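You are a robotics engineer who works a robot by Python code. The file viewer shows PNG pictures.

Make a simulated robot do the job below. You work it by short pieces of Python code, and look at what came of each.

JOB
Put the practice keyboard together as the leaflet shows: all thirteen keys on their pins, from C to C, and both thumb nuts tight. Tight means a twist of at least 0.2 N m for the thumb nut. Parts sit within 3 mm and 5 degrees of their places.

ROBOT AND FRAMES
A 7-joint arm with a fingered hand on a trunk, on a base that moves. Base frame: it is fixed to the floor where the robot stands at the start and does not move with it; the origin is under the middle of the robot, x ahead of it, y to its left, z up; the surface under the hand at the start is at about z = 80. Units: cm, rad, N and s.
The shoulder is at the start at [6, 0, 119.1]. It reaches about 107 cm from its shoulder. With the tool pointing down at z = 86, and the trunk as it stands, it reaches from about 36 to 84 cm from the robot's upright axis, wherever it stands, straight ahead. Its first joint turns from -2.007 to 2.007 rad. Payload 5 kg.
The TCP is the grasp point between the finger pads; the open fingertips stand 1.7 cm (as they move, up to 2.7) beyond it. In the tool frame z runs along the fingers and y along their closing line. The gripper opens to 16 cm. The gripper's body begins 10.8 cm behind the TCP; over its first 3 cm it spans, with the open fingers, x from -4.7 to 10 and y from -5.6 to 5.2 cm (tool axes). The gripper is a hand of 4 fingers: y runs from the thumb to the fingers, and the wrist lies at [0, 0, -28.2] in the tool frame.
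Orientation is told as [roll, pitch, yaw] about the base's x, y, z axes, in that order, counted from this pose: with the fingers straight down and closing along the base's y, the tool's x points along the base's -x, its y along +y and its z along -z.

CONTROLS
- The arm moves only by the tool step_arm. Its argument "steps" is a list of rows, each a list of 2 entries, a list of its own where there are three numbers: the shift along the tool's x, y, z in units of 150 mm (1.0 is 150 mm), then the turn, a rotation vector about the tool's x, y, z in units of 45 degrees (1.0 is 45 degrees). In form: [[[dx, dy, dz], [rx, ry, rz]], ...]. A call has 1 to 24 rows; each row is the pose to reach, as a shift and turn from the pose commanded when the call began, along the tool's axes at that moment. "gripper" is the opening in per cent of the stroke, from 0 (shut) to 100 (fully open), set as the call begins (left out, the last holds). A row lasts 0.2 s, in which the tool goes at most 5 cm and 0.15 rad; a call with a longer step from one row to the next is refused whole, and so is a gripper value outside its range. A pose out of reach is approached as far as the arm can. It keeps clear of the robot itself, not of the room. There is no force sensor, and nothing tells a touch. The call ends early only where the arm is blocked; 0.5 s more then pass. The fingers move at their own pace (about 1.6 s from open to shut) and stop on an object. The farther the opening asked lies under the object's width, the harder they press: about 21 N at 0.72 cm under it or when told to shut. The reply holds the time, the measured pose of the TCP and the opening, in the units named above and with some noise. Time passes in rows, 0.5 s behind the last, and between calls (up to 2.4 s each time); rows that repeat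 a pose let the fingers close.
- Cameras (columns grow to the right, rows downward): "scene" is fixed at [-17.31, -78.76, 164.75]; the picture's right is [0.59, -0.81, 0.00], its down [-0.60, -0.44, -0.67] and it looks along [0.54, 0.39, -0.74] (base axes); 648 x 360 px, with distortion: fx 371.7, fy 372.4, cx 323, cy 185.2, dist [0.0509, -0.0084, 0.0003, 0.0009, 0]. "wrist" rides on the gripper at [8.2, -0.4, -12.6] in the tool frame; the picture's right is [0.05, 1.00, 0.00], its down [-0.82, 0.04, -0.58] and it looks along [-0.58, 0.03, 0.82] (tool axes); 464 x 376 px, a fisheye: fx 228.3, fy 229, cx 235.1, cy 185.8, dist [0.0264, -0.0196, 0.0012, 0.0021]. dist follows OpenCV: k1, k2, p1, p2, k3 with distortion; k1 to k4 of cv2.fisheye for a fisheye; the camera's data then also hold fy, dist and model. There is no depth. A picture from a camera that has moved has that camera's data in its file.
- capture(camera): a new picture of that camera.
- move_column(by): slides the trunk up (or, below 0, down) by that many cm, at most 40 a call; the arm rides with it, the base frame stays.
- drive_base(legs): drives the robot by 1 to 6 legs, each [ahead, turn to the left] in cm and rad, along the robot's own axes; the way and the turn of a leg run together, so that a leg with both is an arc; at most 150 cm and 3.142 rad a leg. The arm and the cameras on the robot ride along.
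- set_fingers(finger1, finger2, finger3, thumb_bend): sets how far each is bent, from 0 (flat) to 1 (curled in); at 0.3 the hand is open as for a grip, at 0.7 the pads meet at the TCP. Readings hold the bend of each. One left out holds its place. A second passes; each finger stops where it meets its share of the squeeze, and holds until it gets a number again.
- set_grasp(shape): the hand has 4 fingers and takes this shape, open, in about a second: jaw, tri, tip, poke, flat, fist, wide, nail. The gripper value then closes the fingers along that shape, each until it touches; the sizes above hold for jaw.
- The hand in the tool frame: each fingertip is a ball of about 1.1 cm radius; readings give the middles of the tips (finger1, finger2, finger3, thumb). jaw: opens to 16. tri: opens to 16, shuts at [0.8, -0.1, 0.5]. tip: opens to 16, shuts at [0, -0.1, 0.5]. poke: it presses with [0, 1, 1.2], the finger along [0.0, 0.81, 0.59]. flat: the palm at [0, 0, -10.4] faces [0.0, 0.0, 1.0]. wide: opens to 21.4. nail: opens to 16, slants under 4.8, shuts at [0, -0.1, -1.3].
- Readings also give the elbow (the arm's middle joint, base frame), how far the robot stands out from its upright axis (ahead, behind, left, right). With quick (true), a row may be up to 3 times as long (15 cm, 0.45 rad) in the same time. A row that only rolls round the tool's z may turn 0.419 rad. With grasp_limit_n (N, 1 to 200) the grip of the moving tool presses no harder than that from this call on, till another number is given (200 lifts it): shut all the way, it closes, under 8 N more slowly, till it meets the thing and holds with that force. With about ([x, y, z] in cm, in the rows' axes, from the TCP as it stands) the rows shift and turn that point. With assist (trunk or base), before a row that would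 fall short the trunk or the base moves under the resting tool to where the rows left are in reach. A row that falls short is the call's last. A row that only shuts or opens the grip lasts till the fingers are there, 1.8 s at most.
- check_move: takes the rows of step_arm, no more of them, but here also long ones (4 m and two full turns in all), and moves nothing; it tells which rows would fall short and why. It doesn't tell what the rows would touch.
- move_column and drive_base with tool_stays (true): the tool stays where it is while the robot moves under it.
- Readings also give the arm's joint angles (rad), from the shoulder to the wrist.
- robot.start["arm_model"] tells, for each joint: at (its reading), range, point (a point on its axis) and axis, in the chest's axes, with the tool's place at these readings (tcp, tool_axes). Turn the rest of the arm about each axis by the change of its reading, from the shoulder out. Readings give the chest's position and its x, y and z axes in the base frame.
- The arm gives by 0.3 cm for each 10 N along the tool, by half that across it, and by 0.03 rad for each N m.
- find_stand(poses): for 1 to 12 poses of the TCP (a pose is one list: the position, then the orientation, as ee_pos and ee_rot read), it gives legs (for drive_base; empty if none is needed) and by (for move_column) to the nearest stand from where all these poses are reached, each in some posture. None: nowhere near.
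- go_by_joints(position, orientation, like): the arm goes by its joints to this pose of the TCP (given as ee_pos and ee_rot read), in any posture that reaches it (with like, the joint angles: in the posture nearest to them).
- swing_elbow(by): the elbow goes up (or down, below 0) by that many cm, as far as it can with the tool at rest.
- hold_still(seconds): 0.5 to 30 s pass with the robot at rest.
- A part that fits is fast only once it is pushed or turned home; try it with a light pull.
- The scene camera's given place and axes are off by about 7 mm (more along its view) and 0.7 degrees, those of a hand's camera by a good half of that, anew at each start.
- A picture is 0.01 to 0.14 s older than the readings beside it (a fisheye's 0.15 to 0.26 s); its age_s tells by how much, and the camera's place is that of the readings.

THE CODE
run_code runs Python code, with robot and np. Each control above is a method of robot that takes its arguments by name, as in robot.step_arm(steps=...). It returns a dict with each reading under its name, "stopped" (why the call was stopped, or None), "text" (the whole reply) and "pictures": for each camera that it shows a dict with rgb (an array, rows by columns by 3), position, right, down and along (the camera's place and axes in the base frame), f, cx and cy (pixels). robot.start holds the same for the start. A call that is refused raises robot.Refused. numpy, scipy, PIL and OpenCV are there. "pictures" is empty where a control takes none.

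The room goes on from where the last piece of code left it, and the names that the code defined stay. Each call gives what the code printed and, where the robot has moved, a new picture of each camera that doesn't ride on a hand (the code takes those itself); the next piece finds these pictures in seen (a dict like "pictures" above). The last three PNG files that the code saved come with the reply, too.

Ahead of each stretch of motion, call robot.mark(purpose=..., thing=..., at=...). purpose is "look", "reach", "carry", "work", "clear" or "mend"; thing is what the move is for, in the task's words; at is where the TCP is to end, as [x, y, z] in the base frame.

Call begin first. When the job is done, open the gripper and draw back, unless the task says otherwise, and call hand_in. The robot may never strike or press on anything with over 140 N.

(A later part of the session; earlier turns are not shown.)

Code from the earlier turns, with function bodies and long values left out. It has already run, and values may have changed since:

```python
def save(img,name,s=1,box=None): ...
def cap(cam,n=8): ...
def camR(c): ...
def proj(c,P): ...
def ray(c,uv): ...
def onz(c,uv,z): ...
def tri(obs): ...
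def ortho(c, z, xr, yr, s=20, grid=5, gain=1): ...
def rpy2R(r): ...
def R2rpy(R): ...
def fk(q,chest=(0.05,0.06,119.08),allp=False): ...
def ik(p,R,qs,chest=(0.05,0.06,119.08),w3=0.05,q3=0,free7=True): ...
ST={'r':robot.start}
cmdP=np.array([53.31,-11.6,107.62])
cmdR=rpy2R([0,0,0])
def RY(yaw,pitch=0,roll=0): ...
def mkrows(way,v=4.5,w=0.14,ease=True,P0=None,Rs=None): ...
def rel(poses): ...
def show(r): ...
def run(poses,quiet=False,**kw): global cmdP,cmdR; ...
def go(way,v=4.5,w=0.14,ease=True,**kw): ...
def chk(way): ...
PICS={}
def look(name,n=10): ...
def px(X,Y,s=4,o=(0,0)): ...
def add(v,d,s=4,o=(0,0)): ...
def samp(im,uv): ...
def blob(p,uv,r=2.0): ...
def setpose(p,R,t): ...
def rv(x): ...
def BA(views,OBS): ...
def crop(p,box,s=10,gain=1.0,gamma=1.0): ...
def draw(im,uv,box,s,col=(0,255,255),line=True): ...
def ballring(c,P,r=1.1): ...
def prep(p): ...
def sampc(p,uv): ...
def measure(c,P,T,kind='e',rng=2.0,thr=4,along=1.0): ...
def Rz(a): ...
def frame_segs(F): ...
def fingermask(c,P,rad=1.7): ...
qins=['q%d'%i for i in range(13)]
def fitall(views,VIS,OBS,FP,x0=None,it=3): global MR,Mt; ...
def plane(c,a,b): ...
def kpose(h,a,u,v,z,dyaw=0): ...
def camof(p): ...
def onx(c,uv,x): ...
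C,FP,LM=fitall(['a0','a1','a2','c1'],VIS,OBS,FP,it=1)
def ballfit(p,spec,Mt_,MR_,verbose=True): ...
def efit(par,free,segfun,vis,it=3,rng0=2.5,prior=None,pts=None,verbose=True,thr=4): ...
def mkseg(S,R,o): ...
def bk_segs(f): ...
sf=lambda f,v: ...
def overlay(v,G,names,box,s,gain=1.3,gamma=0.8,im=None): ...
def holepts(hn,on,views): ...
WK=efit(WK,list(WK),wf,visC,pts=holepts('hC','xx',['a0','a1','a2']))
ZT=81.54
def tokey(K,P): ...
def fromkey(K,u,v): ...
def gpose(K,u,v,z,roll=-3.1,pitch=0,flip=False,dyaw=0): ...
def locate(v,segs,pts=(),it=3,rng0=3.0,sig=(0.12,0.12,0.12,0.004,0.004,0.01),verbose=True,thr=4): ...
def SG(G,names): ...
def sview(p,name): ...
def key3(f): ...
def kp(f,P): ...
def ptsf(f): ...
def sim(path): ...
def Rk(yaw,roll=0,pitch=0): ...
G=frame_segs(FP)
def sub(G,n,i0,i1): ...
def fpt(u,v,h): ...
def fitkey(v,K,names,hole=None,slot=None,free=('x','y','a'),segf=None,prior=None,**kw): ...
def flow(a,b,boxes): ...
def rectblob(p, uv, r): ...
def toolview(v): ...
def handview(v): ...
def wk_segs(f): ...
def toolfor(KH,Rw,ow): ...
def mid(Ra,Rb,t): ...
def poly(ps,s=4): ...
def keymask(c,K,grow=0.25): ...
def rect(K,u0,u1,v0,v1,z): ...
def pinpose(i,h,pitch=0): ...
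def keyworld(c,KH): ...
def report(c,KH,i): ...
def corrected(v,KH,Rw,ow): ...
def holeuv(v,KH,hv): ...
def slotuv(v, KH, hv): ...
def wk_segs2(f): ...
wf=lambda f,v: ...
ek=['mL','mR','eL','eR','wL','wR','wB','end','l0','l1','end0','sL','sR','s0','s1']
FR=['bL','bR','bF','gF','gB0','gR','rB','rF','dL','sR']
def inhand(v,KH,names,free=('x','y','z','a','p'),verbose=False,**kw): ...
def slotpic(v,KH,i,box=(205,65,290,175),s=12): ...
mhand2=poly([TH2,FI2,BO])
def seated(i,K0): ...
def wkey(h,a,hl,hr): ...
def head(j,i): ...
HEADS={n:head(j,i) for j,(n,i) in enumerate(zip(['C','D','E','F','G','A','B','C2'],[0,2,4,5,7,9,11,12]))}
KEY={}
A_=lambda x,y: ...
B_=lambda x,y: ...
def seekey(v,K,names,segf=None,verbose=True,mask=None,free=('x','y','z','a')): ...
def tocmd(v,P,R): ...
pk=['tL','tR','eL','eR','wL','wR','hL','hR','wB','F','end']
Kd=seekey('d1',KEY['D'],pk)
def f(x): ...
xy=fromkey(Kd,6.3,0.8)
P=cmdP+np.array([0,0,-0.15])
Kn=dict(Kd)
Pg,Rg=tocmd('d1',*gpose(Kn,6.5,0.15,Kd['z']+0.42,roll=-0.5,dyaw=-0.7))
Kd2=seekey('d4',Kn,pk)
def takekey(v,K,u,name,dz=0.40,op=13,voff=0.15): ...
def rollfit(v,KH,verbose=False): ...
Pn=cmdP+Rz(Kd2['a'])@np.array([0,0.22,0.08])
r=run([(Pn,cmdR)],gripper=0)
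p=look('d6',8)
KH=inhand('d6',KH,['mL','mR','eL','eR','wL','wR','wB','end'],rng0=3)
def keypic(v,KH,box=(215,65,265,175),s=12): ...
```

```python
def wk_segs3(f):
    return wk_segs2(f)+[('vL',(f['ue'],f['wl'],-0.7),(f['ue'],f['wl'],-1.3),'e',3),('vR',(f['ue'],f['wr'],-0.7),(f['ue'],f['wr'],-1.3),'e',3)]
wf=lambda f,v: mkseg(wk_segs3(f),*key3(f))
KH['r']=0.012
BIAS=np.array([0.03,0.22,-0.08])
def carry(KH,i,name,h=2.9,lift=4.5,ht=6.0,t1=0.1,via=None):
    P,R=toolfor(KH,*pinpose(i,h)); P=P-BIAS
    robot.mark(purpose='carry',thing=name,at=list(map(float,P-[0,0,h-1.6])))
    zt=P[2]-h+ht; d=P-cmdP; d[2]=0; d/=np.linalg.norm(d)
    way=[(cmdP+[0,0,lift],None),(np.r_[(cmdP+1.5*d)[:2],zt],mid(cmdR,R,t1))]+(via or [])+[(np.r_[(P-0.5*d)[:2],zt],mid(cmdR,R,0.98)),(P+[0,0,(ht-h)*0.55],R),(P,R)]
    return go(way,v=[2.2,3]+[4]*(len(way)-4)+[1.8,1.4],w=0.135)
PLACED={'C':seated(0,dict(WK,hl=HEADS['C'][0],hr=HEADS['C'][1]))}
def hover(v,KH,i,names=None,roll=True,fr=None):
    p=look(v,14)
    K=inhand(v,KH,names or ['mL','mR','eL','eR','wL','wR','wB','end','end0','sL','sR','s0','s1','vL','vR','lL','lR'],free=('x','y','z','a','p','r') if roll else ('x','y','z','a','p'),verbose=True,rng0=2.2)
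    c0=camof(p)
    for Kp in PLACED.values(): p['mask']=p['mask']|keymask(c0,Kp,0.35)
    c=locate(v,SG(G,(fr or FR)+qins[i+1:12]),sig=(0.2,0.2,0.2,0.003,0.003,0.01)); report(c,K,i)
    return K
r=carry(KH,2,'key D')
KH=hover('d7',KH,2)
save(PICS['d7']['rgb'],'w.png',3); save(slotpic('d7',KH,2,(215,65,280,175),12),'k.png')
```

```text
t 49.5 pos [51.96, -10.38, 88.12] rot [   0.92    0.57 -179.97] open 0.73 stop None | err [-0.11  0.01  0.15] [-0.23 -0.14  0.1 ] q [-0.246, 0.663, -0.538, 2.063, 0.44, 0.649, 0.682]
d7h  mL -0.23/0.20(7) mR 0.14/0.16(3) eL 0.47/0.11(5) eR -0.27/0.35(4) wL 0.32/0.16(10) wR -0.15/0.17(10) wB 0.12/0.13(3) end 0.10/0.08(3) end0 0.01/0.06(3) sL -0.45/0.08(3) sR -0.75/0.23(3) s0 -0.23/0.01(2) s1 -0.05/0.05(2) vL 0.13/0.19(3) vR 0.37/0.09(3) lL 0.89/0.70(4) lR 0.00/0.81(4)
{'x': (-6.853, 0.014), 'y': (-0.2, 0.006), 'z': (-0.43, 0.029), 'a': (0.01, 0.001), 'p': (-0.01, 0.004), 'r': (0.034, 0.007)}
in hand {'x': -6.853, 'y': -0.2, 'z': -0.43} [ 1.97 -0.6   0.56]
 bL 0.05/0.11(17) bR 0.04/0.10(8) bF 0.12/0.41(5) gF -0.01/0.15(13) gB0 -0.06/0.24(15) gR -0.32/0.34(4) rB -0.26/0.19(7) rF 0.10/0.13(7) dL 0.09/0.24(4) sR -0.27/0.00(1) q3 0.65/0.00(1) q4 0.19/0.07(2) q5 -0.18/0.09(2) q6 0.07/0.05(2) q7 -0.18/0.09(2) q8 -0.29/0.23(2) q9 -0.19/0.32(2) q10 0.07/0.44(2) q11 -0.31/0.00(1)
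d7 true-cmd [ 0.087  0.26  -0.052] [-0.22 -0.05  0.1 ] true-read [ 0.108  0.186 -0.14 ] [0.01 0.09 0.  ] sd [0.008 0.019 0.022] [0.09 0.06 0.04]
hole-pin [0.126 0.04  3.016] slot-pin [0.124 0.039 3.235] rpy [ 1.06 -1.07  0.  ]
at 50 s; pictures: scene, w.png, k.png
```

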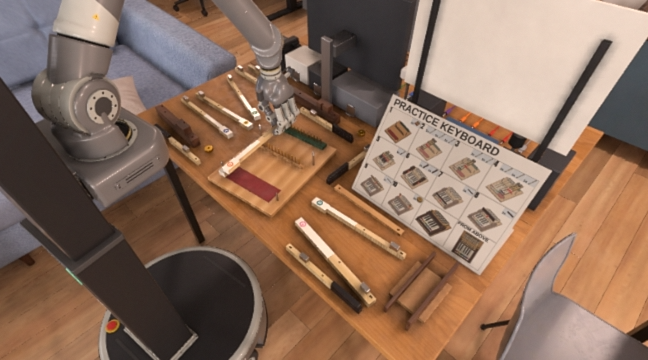

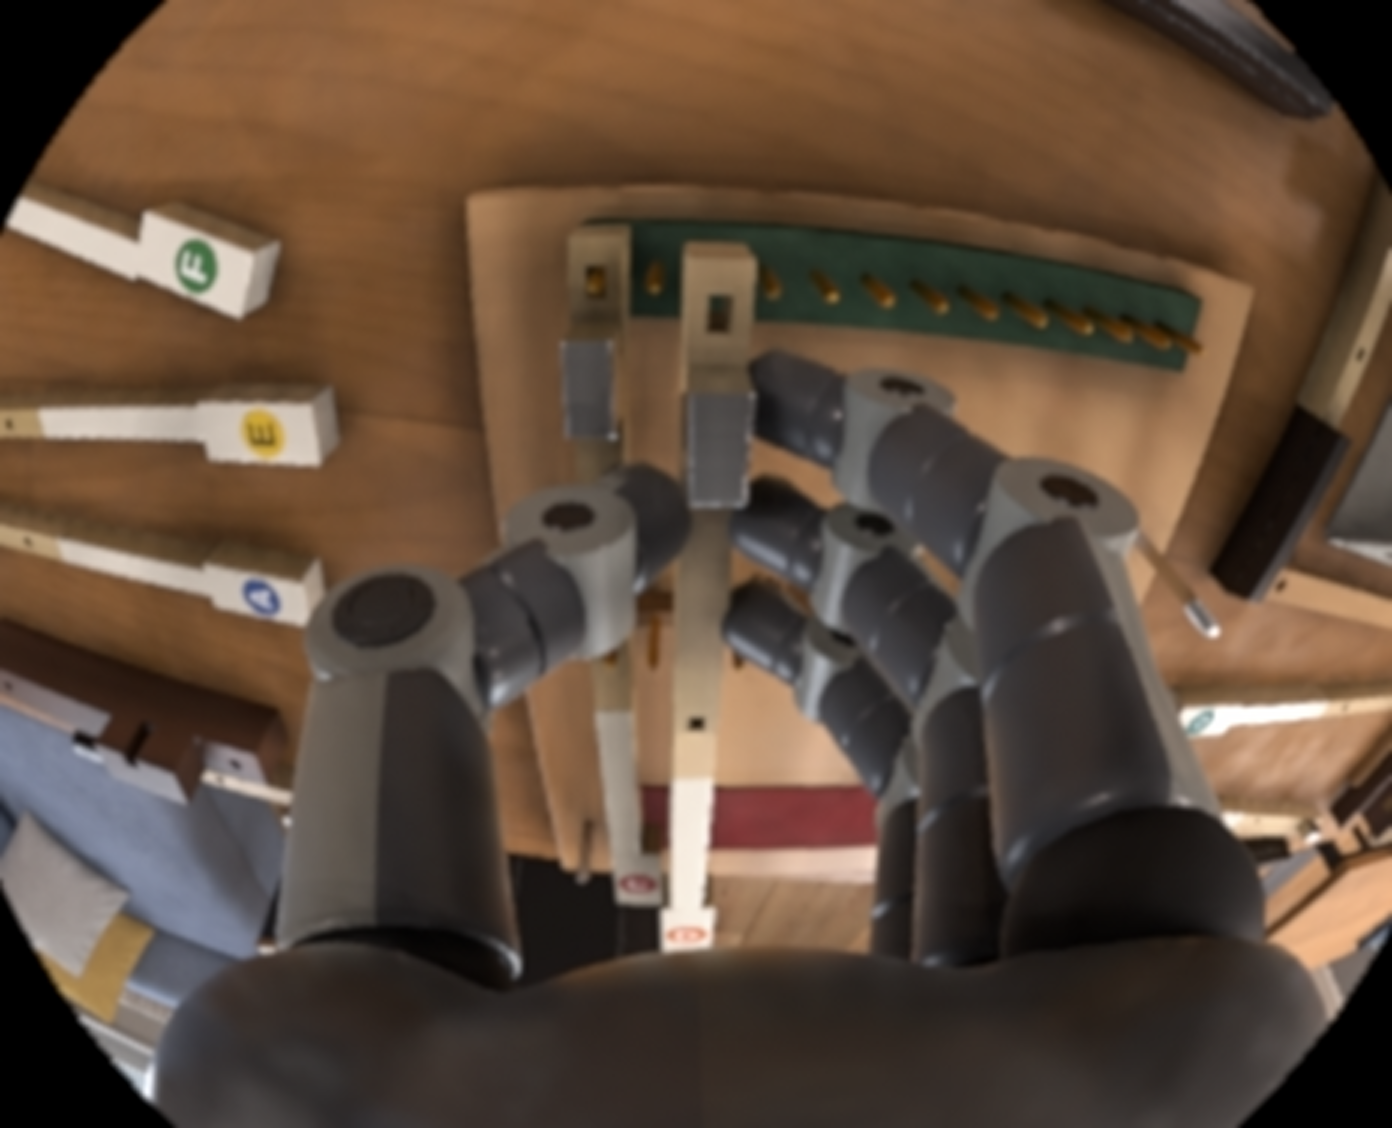

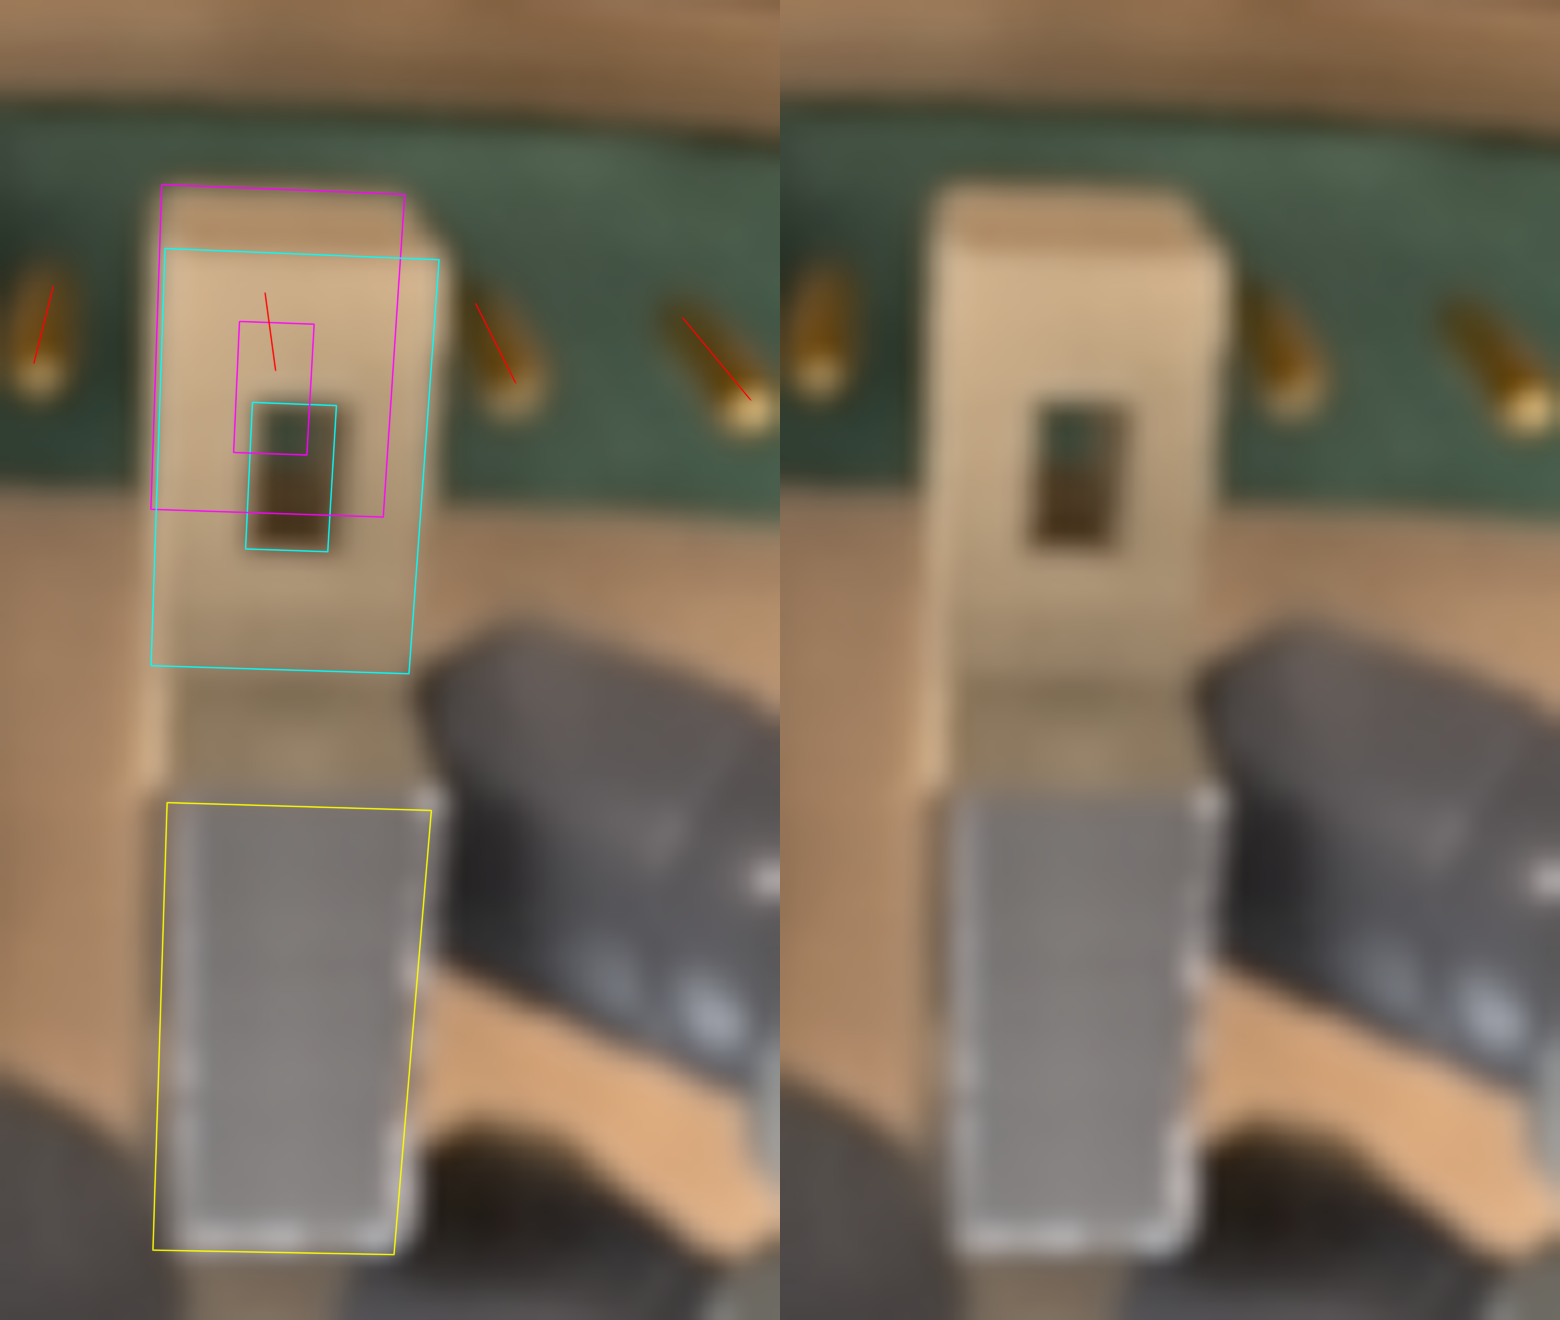

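```python
def refit(v,KH,i,names,free=('x','y','z','a','p','r'),r0=None):
    K=dict(KH)
    if r0 is not None: K['r']=np.radians(r0)
    m=PICS[v].get('mask'); K=inhand(v,K,names,free=free,verbose=True,rng0=1.5); PICS[v]['mask']=m; report(C[v],K,i); return K
kn=['mR','eR','wL','wR','wB','end','end0','sL','sR','s0','s1','vL','vR']
KH=refit('d7',KH,2,kn,r0=3)
def insert(v,KH,i,h=1.6,dx=0.0):
    P1,R1=corrected(v,KH,*pinpose(i,2.6)); P2,R2=corrected(v,KH,*pinpose(i,h)); d=np.array([dx,0,0])
    return run([(P1+d,R1),(P1+d-[0,0,0.15],R1),((P1+P2)/2+d,R1),(P2+d,R2)])
insert('d7',KH,2,dx=-0.03)
KH=hover('d8',KH,2,kn)
save(slotpic('d8',KH,2,(195,65,280,175),10),'k.png')
```

```text
d7h  mR 0.13/0.19(3) eR 0.05/0.33(4) wL 0.26/0.18(10) wR -0.24/0.17(10) wB 0.10/0.04(3) end 0.10/0.05(3) end0 -0.14/0.03(3) sL 0.04/0.06(3) sR -0.46/0.35(3) s0 -0.07/0.04(2) s1 0.04/0.07(2) vL 0.22/0.32(3) vR 0.09/0.08(3)
{'x': (-6.869, 0.014), 'y': (-0.207, 0.006), 'z': (-0.454, 0.026), 'a': (0.008, 0.001), 'p': (-0.005, 0.004), 'r': (0.079, 0.012)}
in hand {'x': -6.869, 'y': -0.207, 'z': -0.454} [ 4.55 -0.28  0.45]
hole-pin [0.101 0.114 2.995] slot-pin [0.1   0.089 3.15 ] rpy [ 3.64 -0.76 -0.1 ]
t 50.7 pos [52.02, -10.34, 86.64] rot [  4.41  -0.23 180.02] open 0.73 stop None | err [0.05 0.01 0.17] [-0.08 -0.06 -0.01] q [-0.309, 0.71, -0.567, 2.058, 0.431, 0.607, 0.756]
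d8h  mR 0.18/0.21(3) eR 0.03/0.21(5) wL 0.26/0.26(10) wR -0.22/0.20(10) wB 0.15/0.03(3) end 0.14/0.07(3) end0 -0.15/0.03(3) sL 0.16/0.05(3) sR -0.56/0.21(3) s0 -0.12/0.04(2) s1 0.10/0.00(2) vL 0.11/0.23(3) vR 0.05/0.07(3)
{'x': (-6.863, 0.014), 'y': (-0.22, 0.006), 'z': (-0.443, 0.029), 'a': (0.01, 0.001), 'p': (-0.004, 0.004), 'r': (0.082, 0.011)}
in hand {'x': -6.863, 'y': -0.22, 'z': -0.443} [ 4.68 -0.23  0.56]
 bL 0.04/0.14(17) bR -0.00/0.07(8) bF 0.32/0.31(3) gF -0.02/0.20(13) gB0 -0.03/0.23(15) gR -0.15/0.08(3) rB -0.21/0.14(7) rF 0.04/0.12(7) dL -0.12/0.30(4) sR - q3 0.86/0.00(1) q4 0.20/0.33(2) q5 -0.03/0.08(2) q6 -0.06/0.14(2) q7 -0.24/0.26(2) q8 -0.17/0.45(2) q9 0.00/0.62(2) q10 -0.36/0.00(1) q11 -0.22/0.00(1)
d8 true-cmd [0.04  0.261 0.034] [-0.19 -0.04 -0.15] true-read [ 0.021  0.206 -0.143] [-0.11  0.02 -0.14] sd [0.007 0.018 0.023] [0.1  0.06 0.04]
hole-pin [-0.075  0.027  1.698] slot-pin [-0.075 -0.005  1.685] rpy [ 0.16  0.06 -0.16]
at 51 s; pictures: scene, k.png
```

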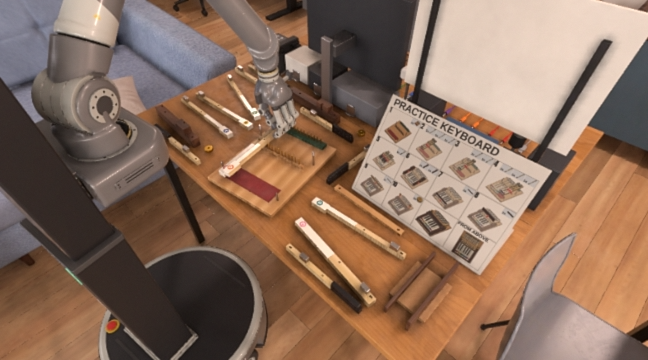

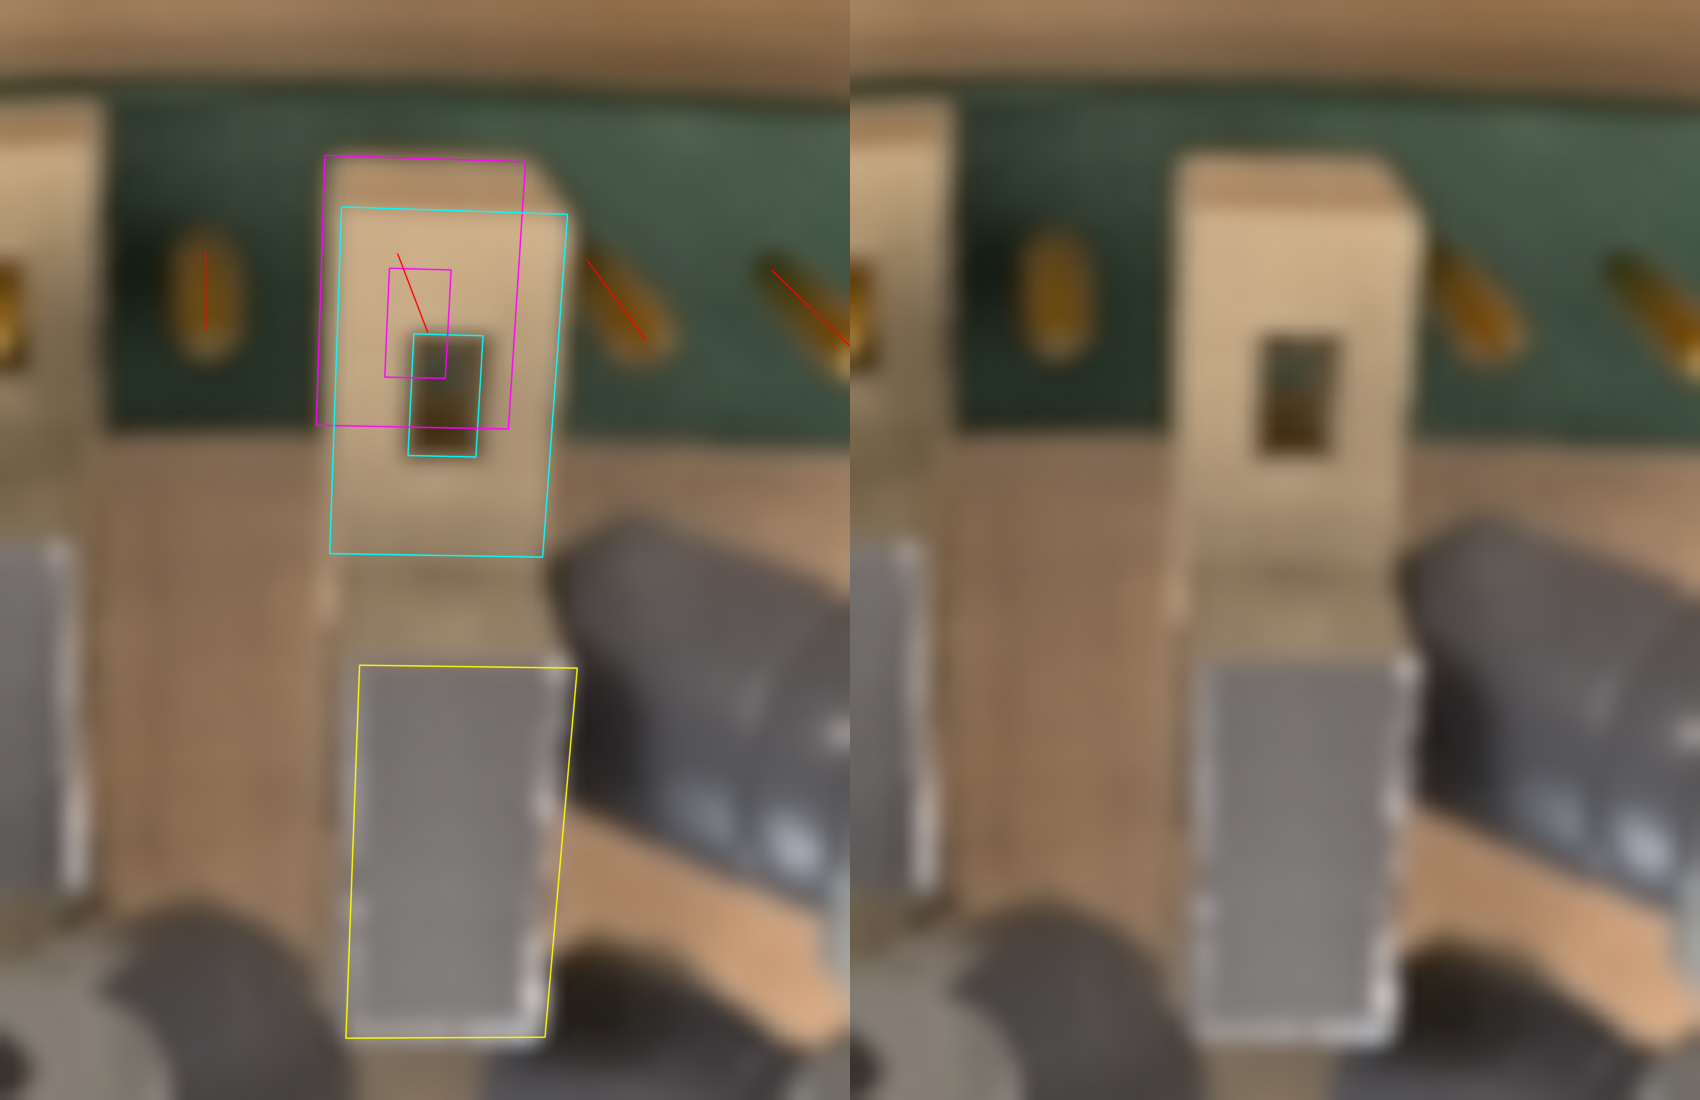

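```python
def release(name,op=13,up=4.5,d=(0,0.5)):
    robot.mark(purpose='clear',thing=name,at=list(map(float,cmdP+[d[0],d[1],up])))
    return run([(cmdP,cmdR),(cmdP+[0,0,0.1],cmdR),(cmdP+[0,0,0.8],cmdR),(cmdP+[d[0]*.3,d[1]*.3,up*0.55],cmdR),(cmdP+[d[0],d[1],up],cmdR)],gripper=op)
def verify(v,name,K0,i,names=None,segf=None,fr=None):
    p=look(v,10); KS=seated(i,K0); c0=camof(p); p['mask']=mhand2|keymask(c0,KS,0.4)
    for Kp in PLACED.values(): p['mask']=p['mask']|keymask(c0,Kp,0.35)
    c=locate(v,SG(G,(fr or FR)+qins[i+1:12]),sig=(0.2,0.2,0.2,0.003,0.003,0.01),verbose=False); c['mask']=mhand2
    K=fitkey(v,KS,names or ['tR','wL','wR','hR','F','wB','end','eR'],free=('x','y','z','a','p'),segf=segf,verbose=False)
    print('seat error',[round(float(K[k]-KS[k]),3) for k in 'xyz'],np.round(np.degrees([K['a']-KS['a'],K['p']]),2)); PLACED[name]=KS
    im=crop(p,(0,40,464,320),4)
    box=np.array((0,40,464,320))
    for n in ('F','wB','end'): draw(im,proj(c,(segf or wf)(KS,0)[n][0]),box,4,line=False) if n in (segf or wf)(KS,0) else None
    save(im,'w.png')
release('key D')
verify('d9','D',KEY['D'],2)
```

```text
t 53.0 pos [51.86, -9.84, 91.1] rot [  4.41  -0.23 179.91] open 2.15 stop None | err [-0.11  0.01  0.13] [-0.08 -0.06 -0.13] q [-0.386, 0.623, -0.648, 2.072, 0.333, 0.7, 0.794]
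d9 true-cmd [-0.02   0.346 -0.102] [-0.14 -0.13 -0.22] true-read [ 0.028  0.288 -0.229] [-0.07 -0.07 -0.09] sd [0.011 0.025 0.029] [0.11 0.06 0.04]
seat error [0.101, -0.0, 0.078] [-0.25  0.23]
at 53 s; pictures: scene, w.png
```

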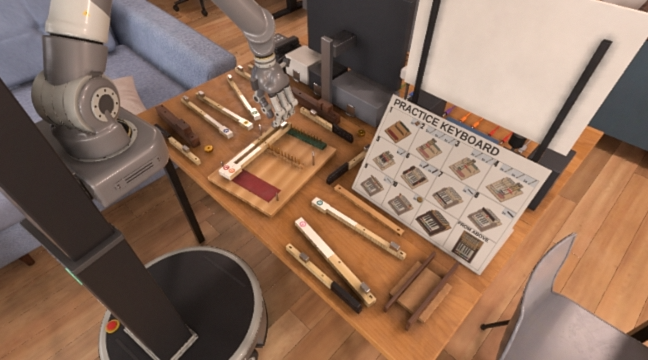

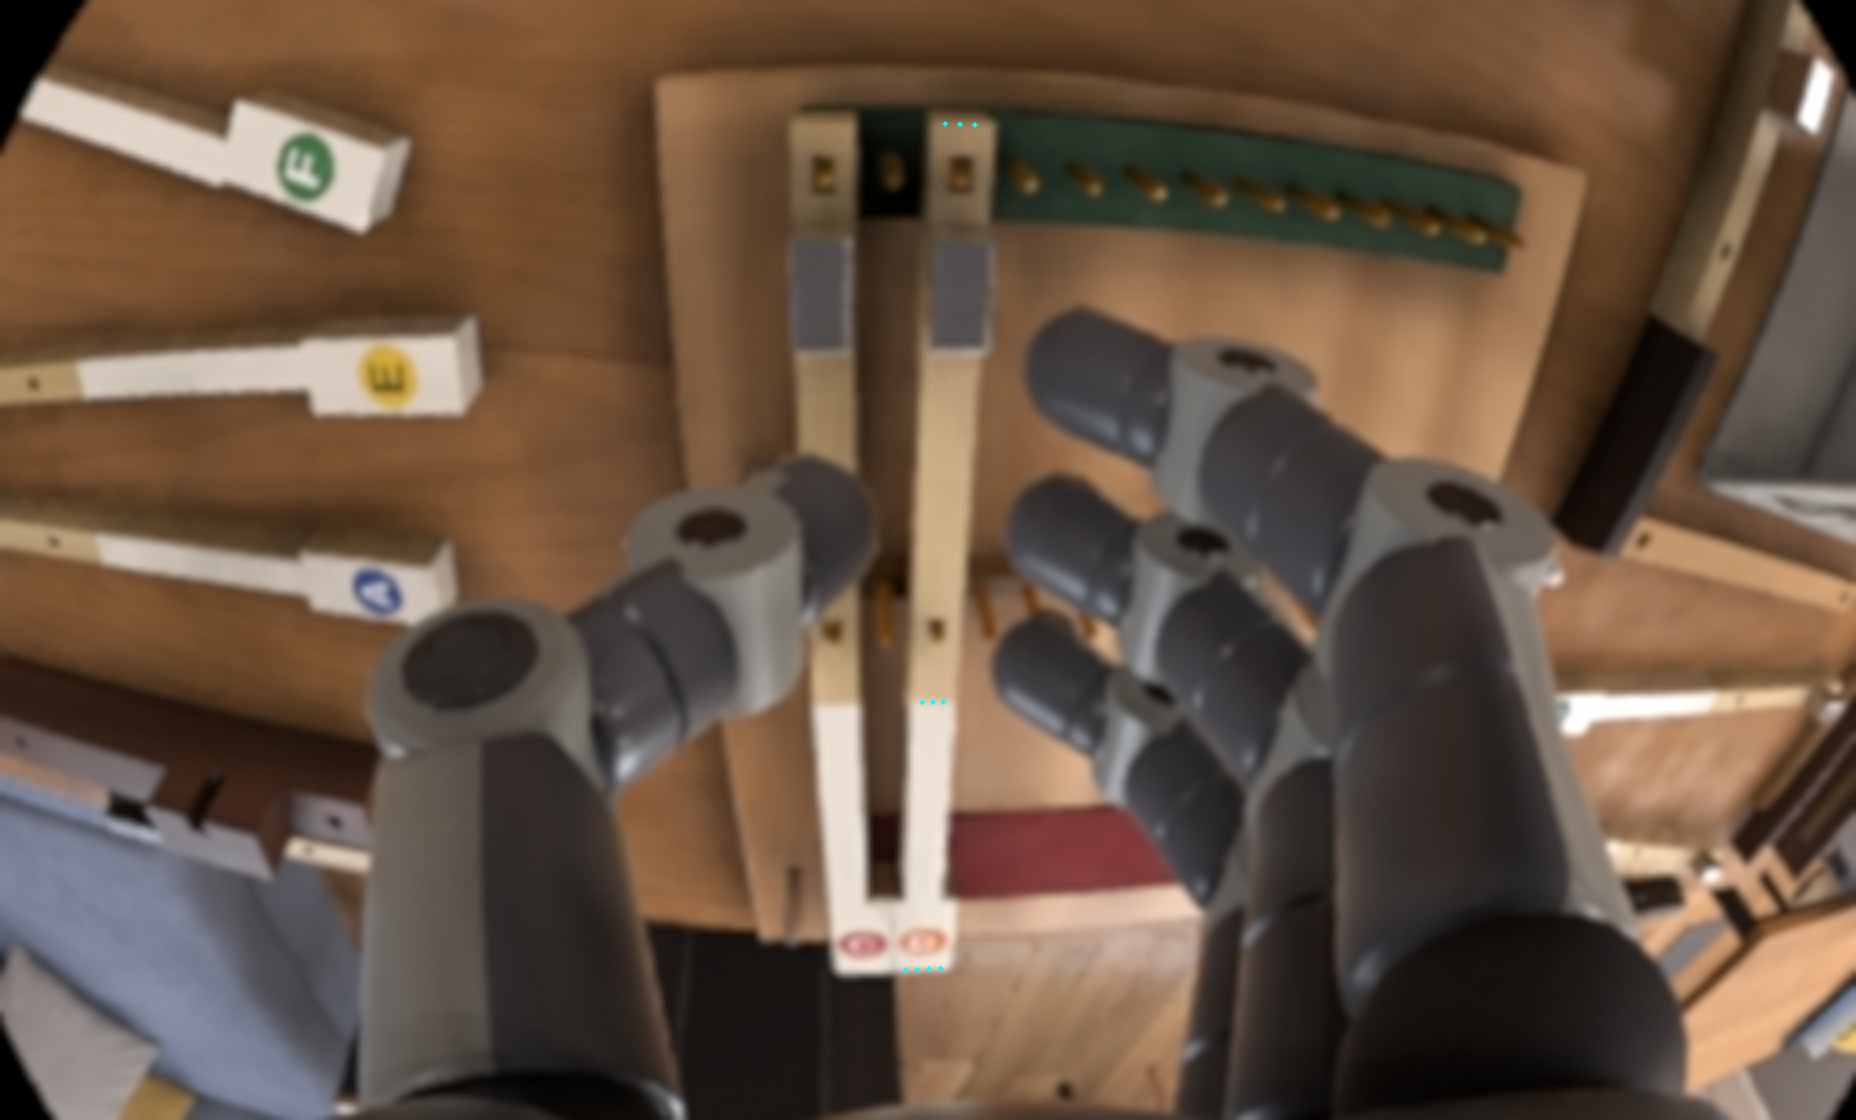

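```python
def approach(v,K,u,name,zt=91.5,up=3.6,op=15,via=None,t0=0.15,names=None,segf=None,pz=0.42,flip=False):
    P,R=gpose(K,u,0.15,ZT+pz,roll=0.5,dyaw=-0.7,flip=flip)
    robot.mark(purpose='reach',thing=name,at=list(map(float,P)))
    d=P-cmdP; d[2]=0; L=np.linalg.norm(d); d/=L
    way=[(np.r_[(cmdP+min(4,L/4)*d)[:2],max(zt,cmdP[2])],mid(cmdR,R,t0))]+(via or [])+[(np.r_[(P-2.5*d)[:2],P[2]+up+3.0],mid(cmdR,R,0.96)),(P+[0,0,up],R)]
    r=go(way,v=[4]*(len(way)-1)+[2.2],gripper=op)
    p=look(v,10); save(p['rgb'],'w.png',3)
    return seekey(v,K,names or pk,segf=segf)
Ke=approach('e1',KEY['E'],6.5,'key E')
```

```text
t 56.3 pos [53.03, 26.6, 85.66] rot [ -0.8    0.   -94.48] open 2.45 stop None | err [-0.11  0.03  0.1 ] [0.02 0.3  0.02] q [-0.644, 0.763, -0.166, 1.801, 0.033, 0.705, 0.241]
e1  tL -0.13/0.13(12) tR 0.19/0.20(12) eL -0.19/0.09(5) eR 0.04/0.09(5) wL 0.12/0.12(10) wR 0.01/0.12(10) hL -0.16/0.06(5) hR 0.00/0.16(5) wB -0.09/0.06(3) F 0.44/0.14(4) end -0.21/0.26(3)
{'x': (52.772, 0.004), 'y': (20.047, 0.016), 'z': (81.623, 0.025), 'a': (1.507, 0.0)}
moved by [-0.09 -0.03  0.08] 0.12 holes apart 11.73
at 56 s; pictures: scene, w.png
```

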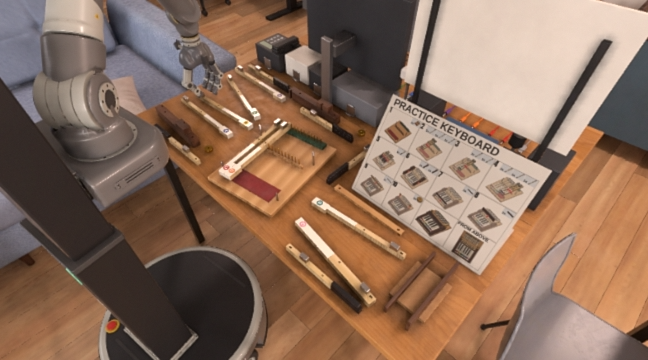

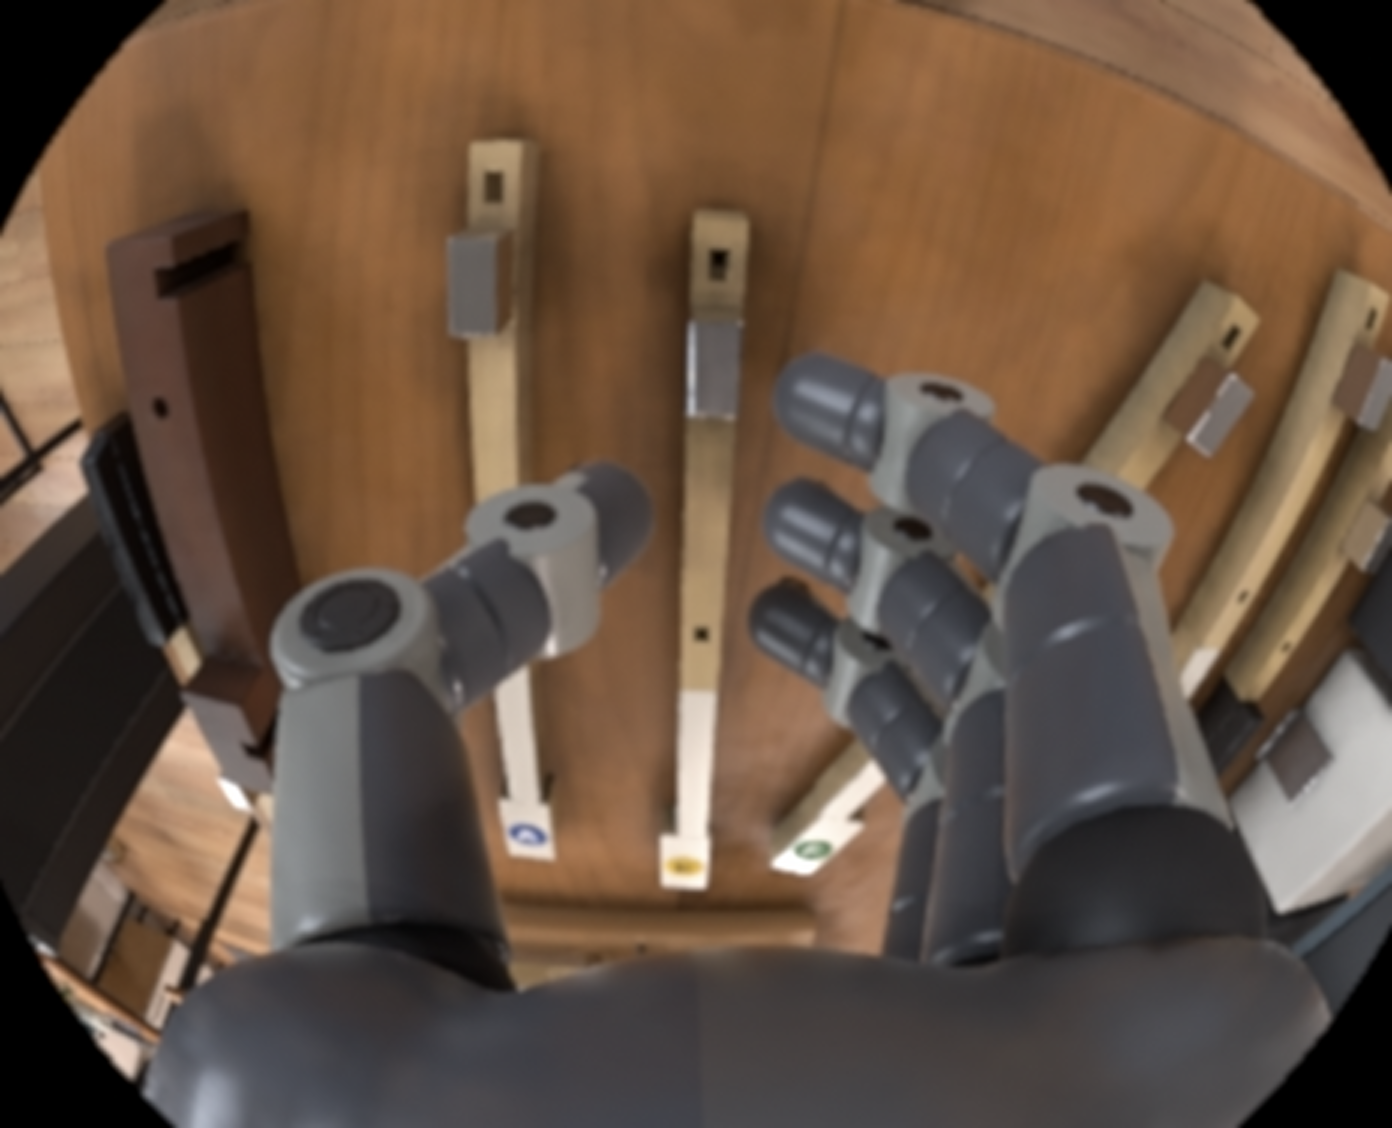

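```python
def takekey(v,K,u,name,dz=0.42,op=None,voff=0.2,roll=1.5):
    P,R=tocmd(v,*gpose(K,u,voff,K['z']+dz,roll=roll,dyaw=-0.7)); kw={} if op is None else dict(gripper=op)
    r=go([(P+[0,0,min(1.8,cmdP[2]-P[2]-0.6)],R),(P,R)],v=[1.5,0.9],quiet=True,**kw)
    r=run([(P,R)],gripper=0); print(r['bend'],r['fingertips'])
    Kh=dict(K); Kh.update(x=-u-0.05,y=-0.2,z=-dz,a=0.01,p=0,r=np.radians(2.5))
    return Kh
KH=takekey('e1',Ke,6.5,'E')
p=look('e2',6); KH=inhand('e2',KH,kn+['mL','eL'],free=('x','y','z','a','p','r'),rng0=3)
assert abs(KH['z']+0.42)<0.25 and abs(KH['r'])<0.15 and 0.5<ST['r']['opening']<1.2
r=carry(KH,4,'key E')
KH=hover('e3',KH,4,kn)
save(slotpic('e3',KH,4,(195,65,280,175),10),'k.png'); save(PICS['e3']['rgb'],'w.png',3)
```

```text
t 59.0 pos [52.98, 26.64, 82.11] rot [ -1.15  -0.34 -94.48] open 0.85 stop None | err [-0.13  0.13  0.18] [-0.35 -0.03 -0.08] q [-0.63, 0.84, -0.15, 1.778, 0.058, 0.649, 0.248]
[0.68, 0.68, 0.68, 0.68] [[2.97, 1.45, 0.72], [0.01, 1.45, 0.65], [-3.02, 1.5, 0.61], [0.07, -1.59, 0.36]]
in hand {'x': -6.526, 'y': -0.244, 'z': -0.449} [1.2  0.37 1.17]
t 63.1 pos [51.86, -13.1, 87.99] rot [  1.43   0.69 179.28] open 0.81 stop None | err [0.12 0.03 0.11] [-0.24 -0.29 -0.17] q [-0.195, 0.674, -0.543, 2.051, 0.442, 0.648, 0.646]
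e3h  mR 0.21/0.13(2) eR 0.04/0.17(4) wL 0.21/0.20(10) wR -0.18/0.12(10) wB 0.11/0.07(3) end 0.04/0.07(3) end0 -0.14/0.07(3) sL 0.12/0.15(3) sR -0.75/0.25(3) s0 0.08/0.02(2) s1 0.00/0.01(2) vL 0.12/0.14(3) vR 0.10/0.09(3)
{'x': (-6.51, 0.013), 'y': (-0.313, 0.007), 'z': (-0.479, 0.026), 'a': (0.02, 0.001), 'p': (-0.019, 0.004), 'r': (0.062, 0.011)}
in hand {'x': -6.51, 'y': -0.313, 'z': -0.479} [ 3.54 -1.07  1.13]
 bL 0.01/0.08(9) bR 0.08/0.12(6) bF 0.13/0.22(5) gF 0.03/0.14(10) gB0 -0.11/0.22(13) gR -0.41/0.43(4) rB -0.24/0.06(5) rF 0.04/0.13(6) dL -0.00/0.15(3) sR - q5 - q6 0.07/0.06(2) q7 0.10/0.07(2) q8 -0.10/0.01(2) q9 -0.24/0.16(2) q10 -0.25/0.11(2) q11 -0.17/0.23(2)
e3 true-cmd [ 0.144  0.254 -0.099] [-0.24  0.09  0.14] true-read [-0.024  0.221 -0.14 ] [0.01 0.38 0.31] sd [0.009 0.021 0.017] [0.1  0.05 0.06]
hole-pin [0.171 0.011 2.865] slot-pin [0.168 0.037 3.14 ] rpy [ 2.1  -1.35  0.16]
at 63 s; pictures: scene, k.png, w.png
```

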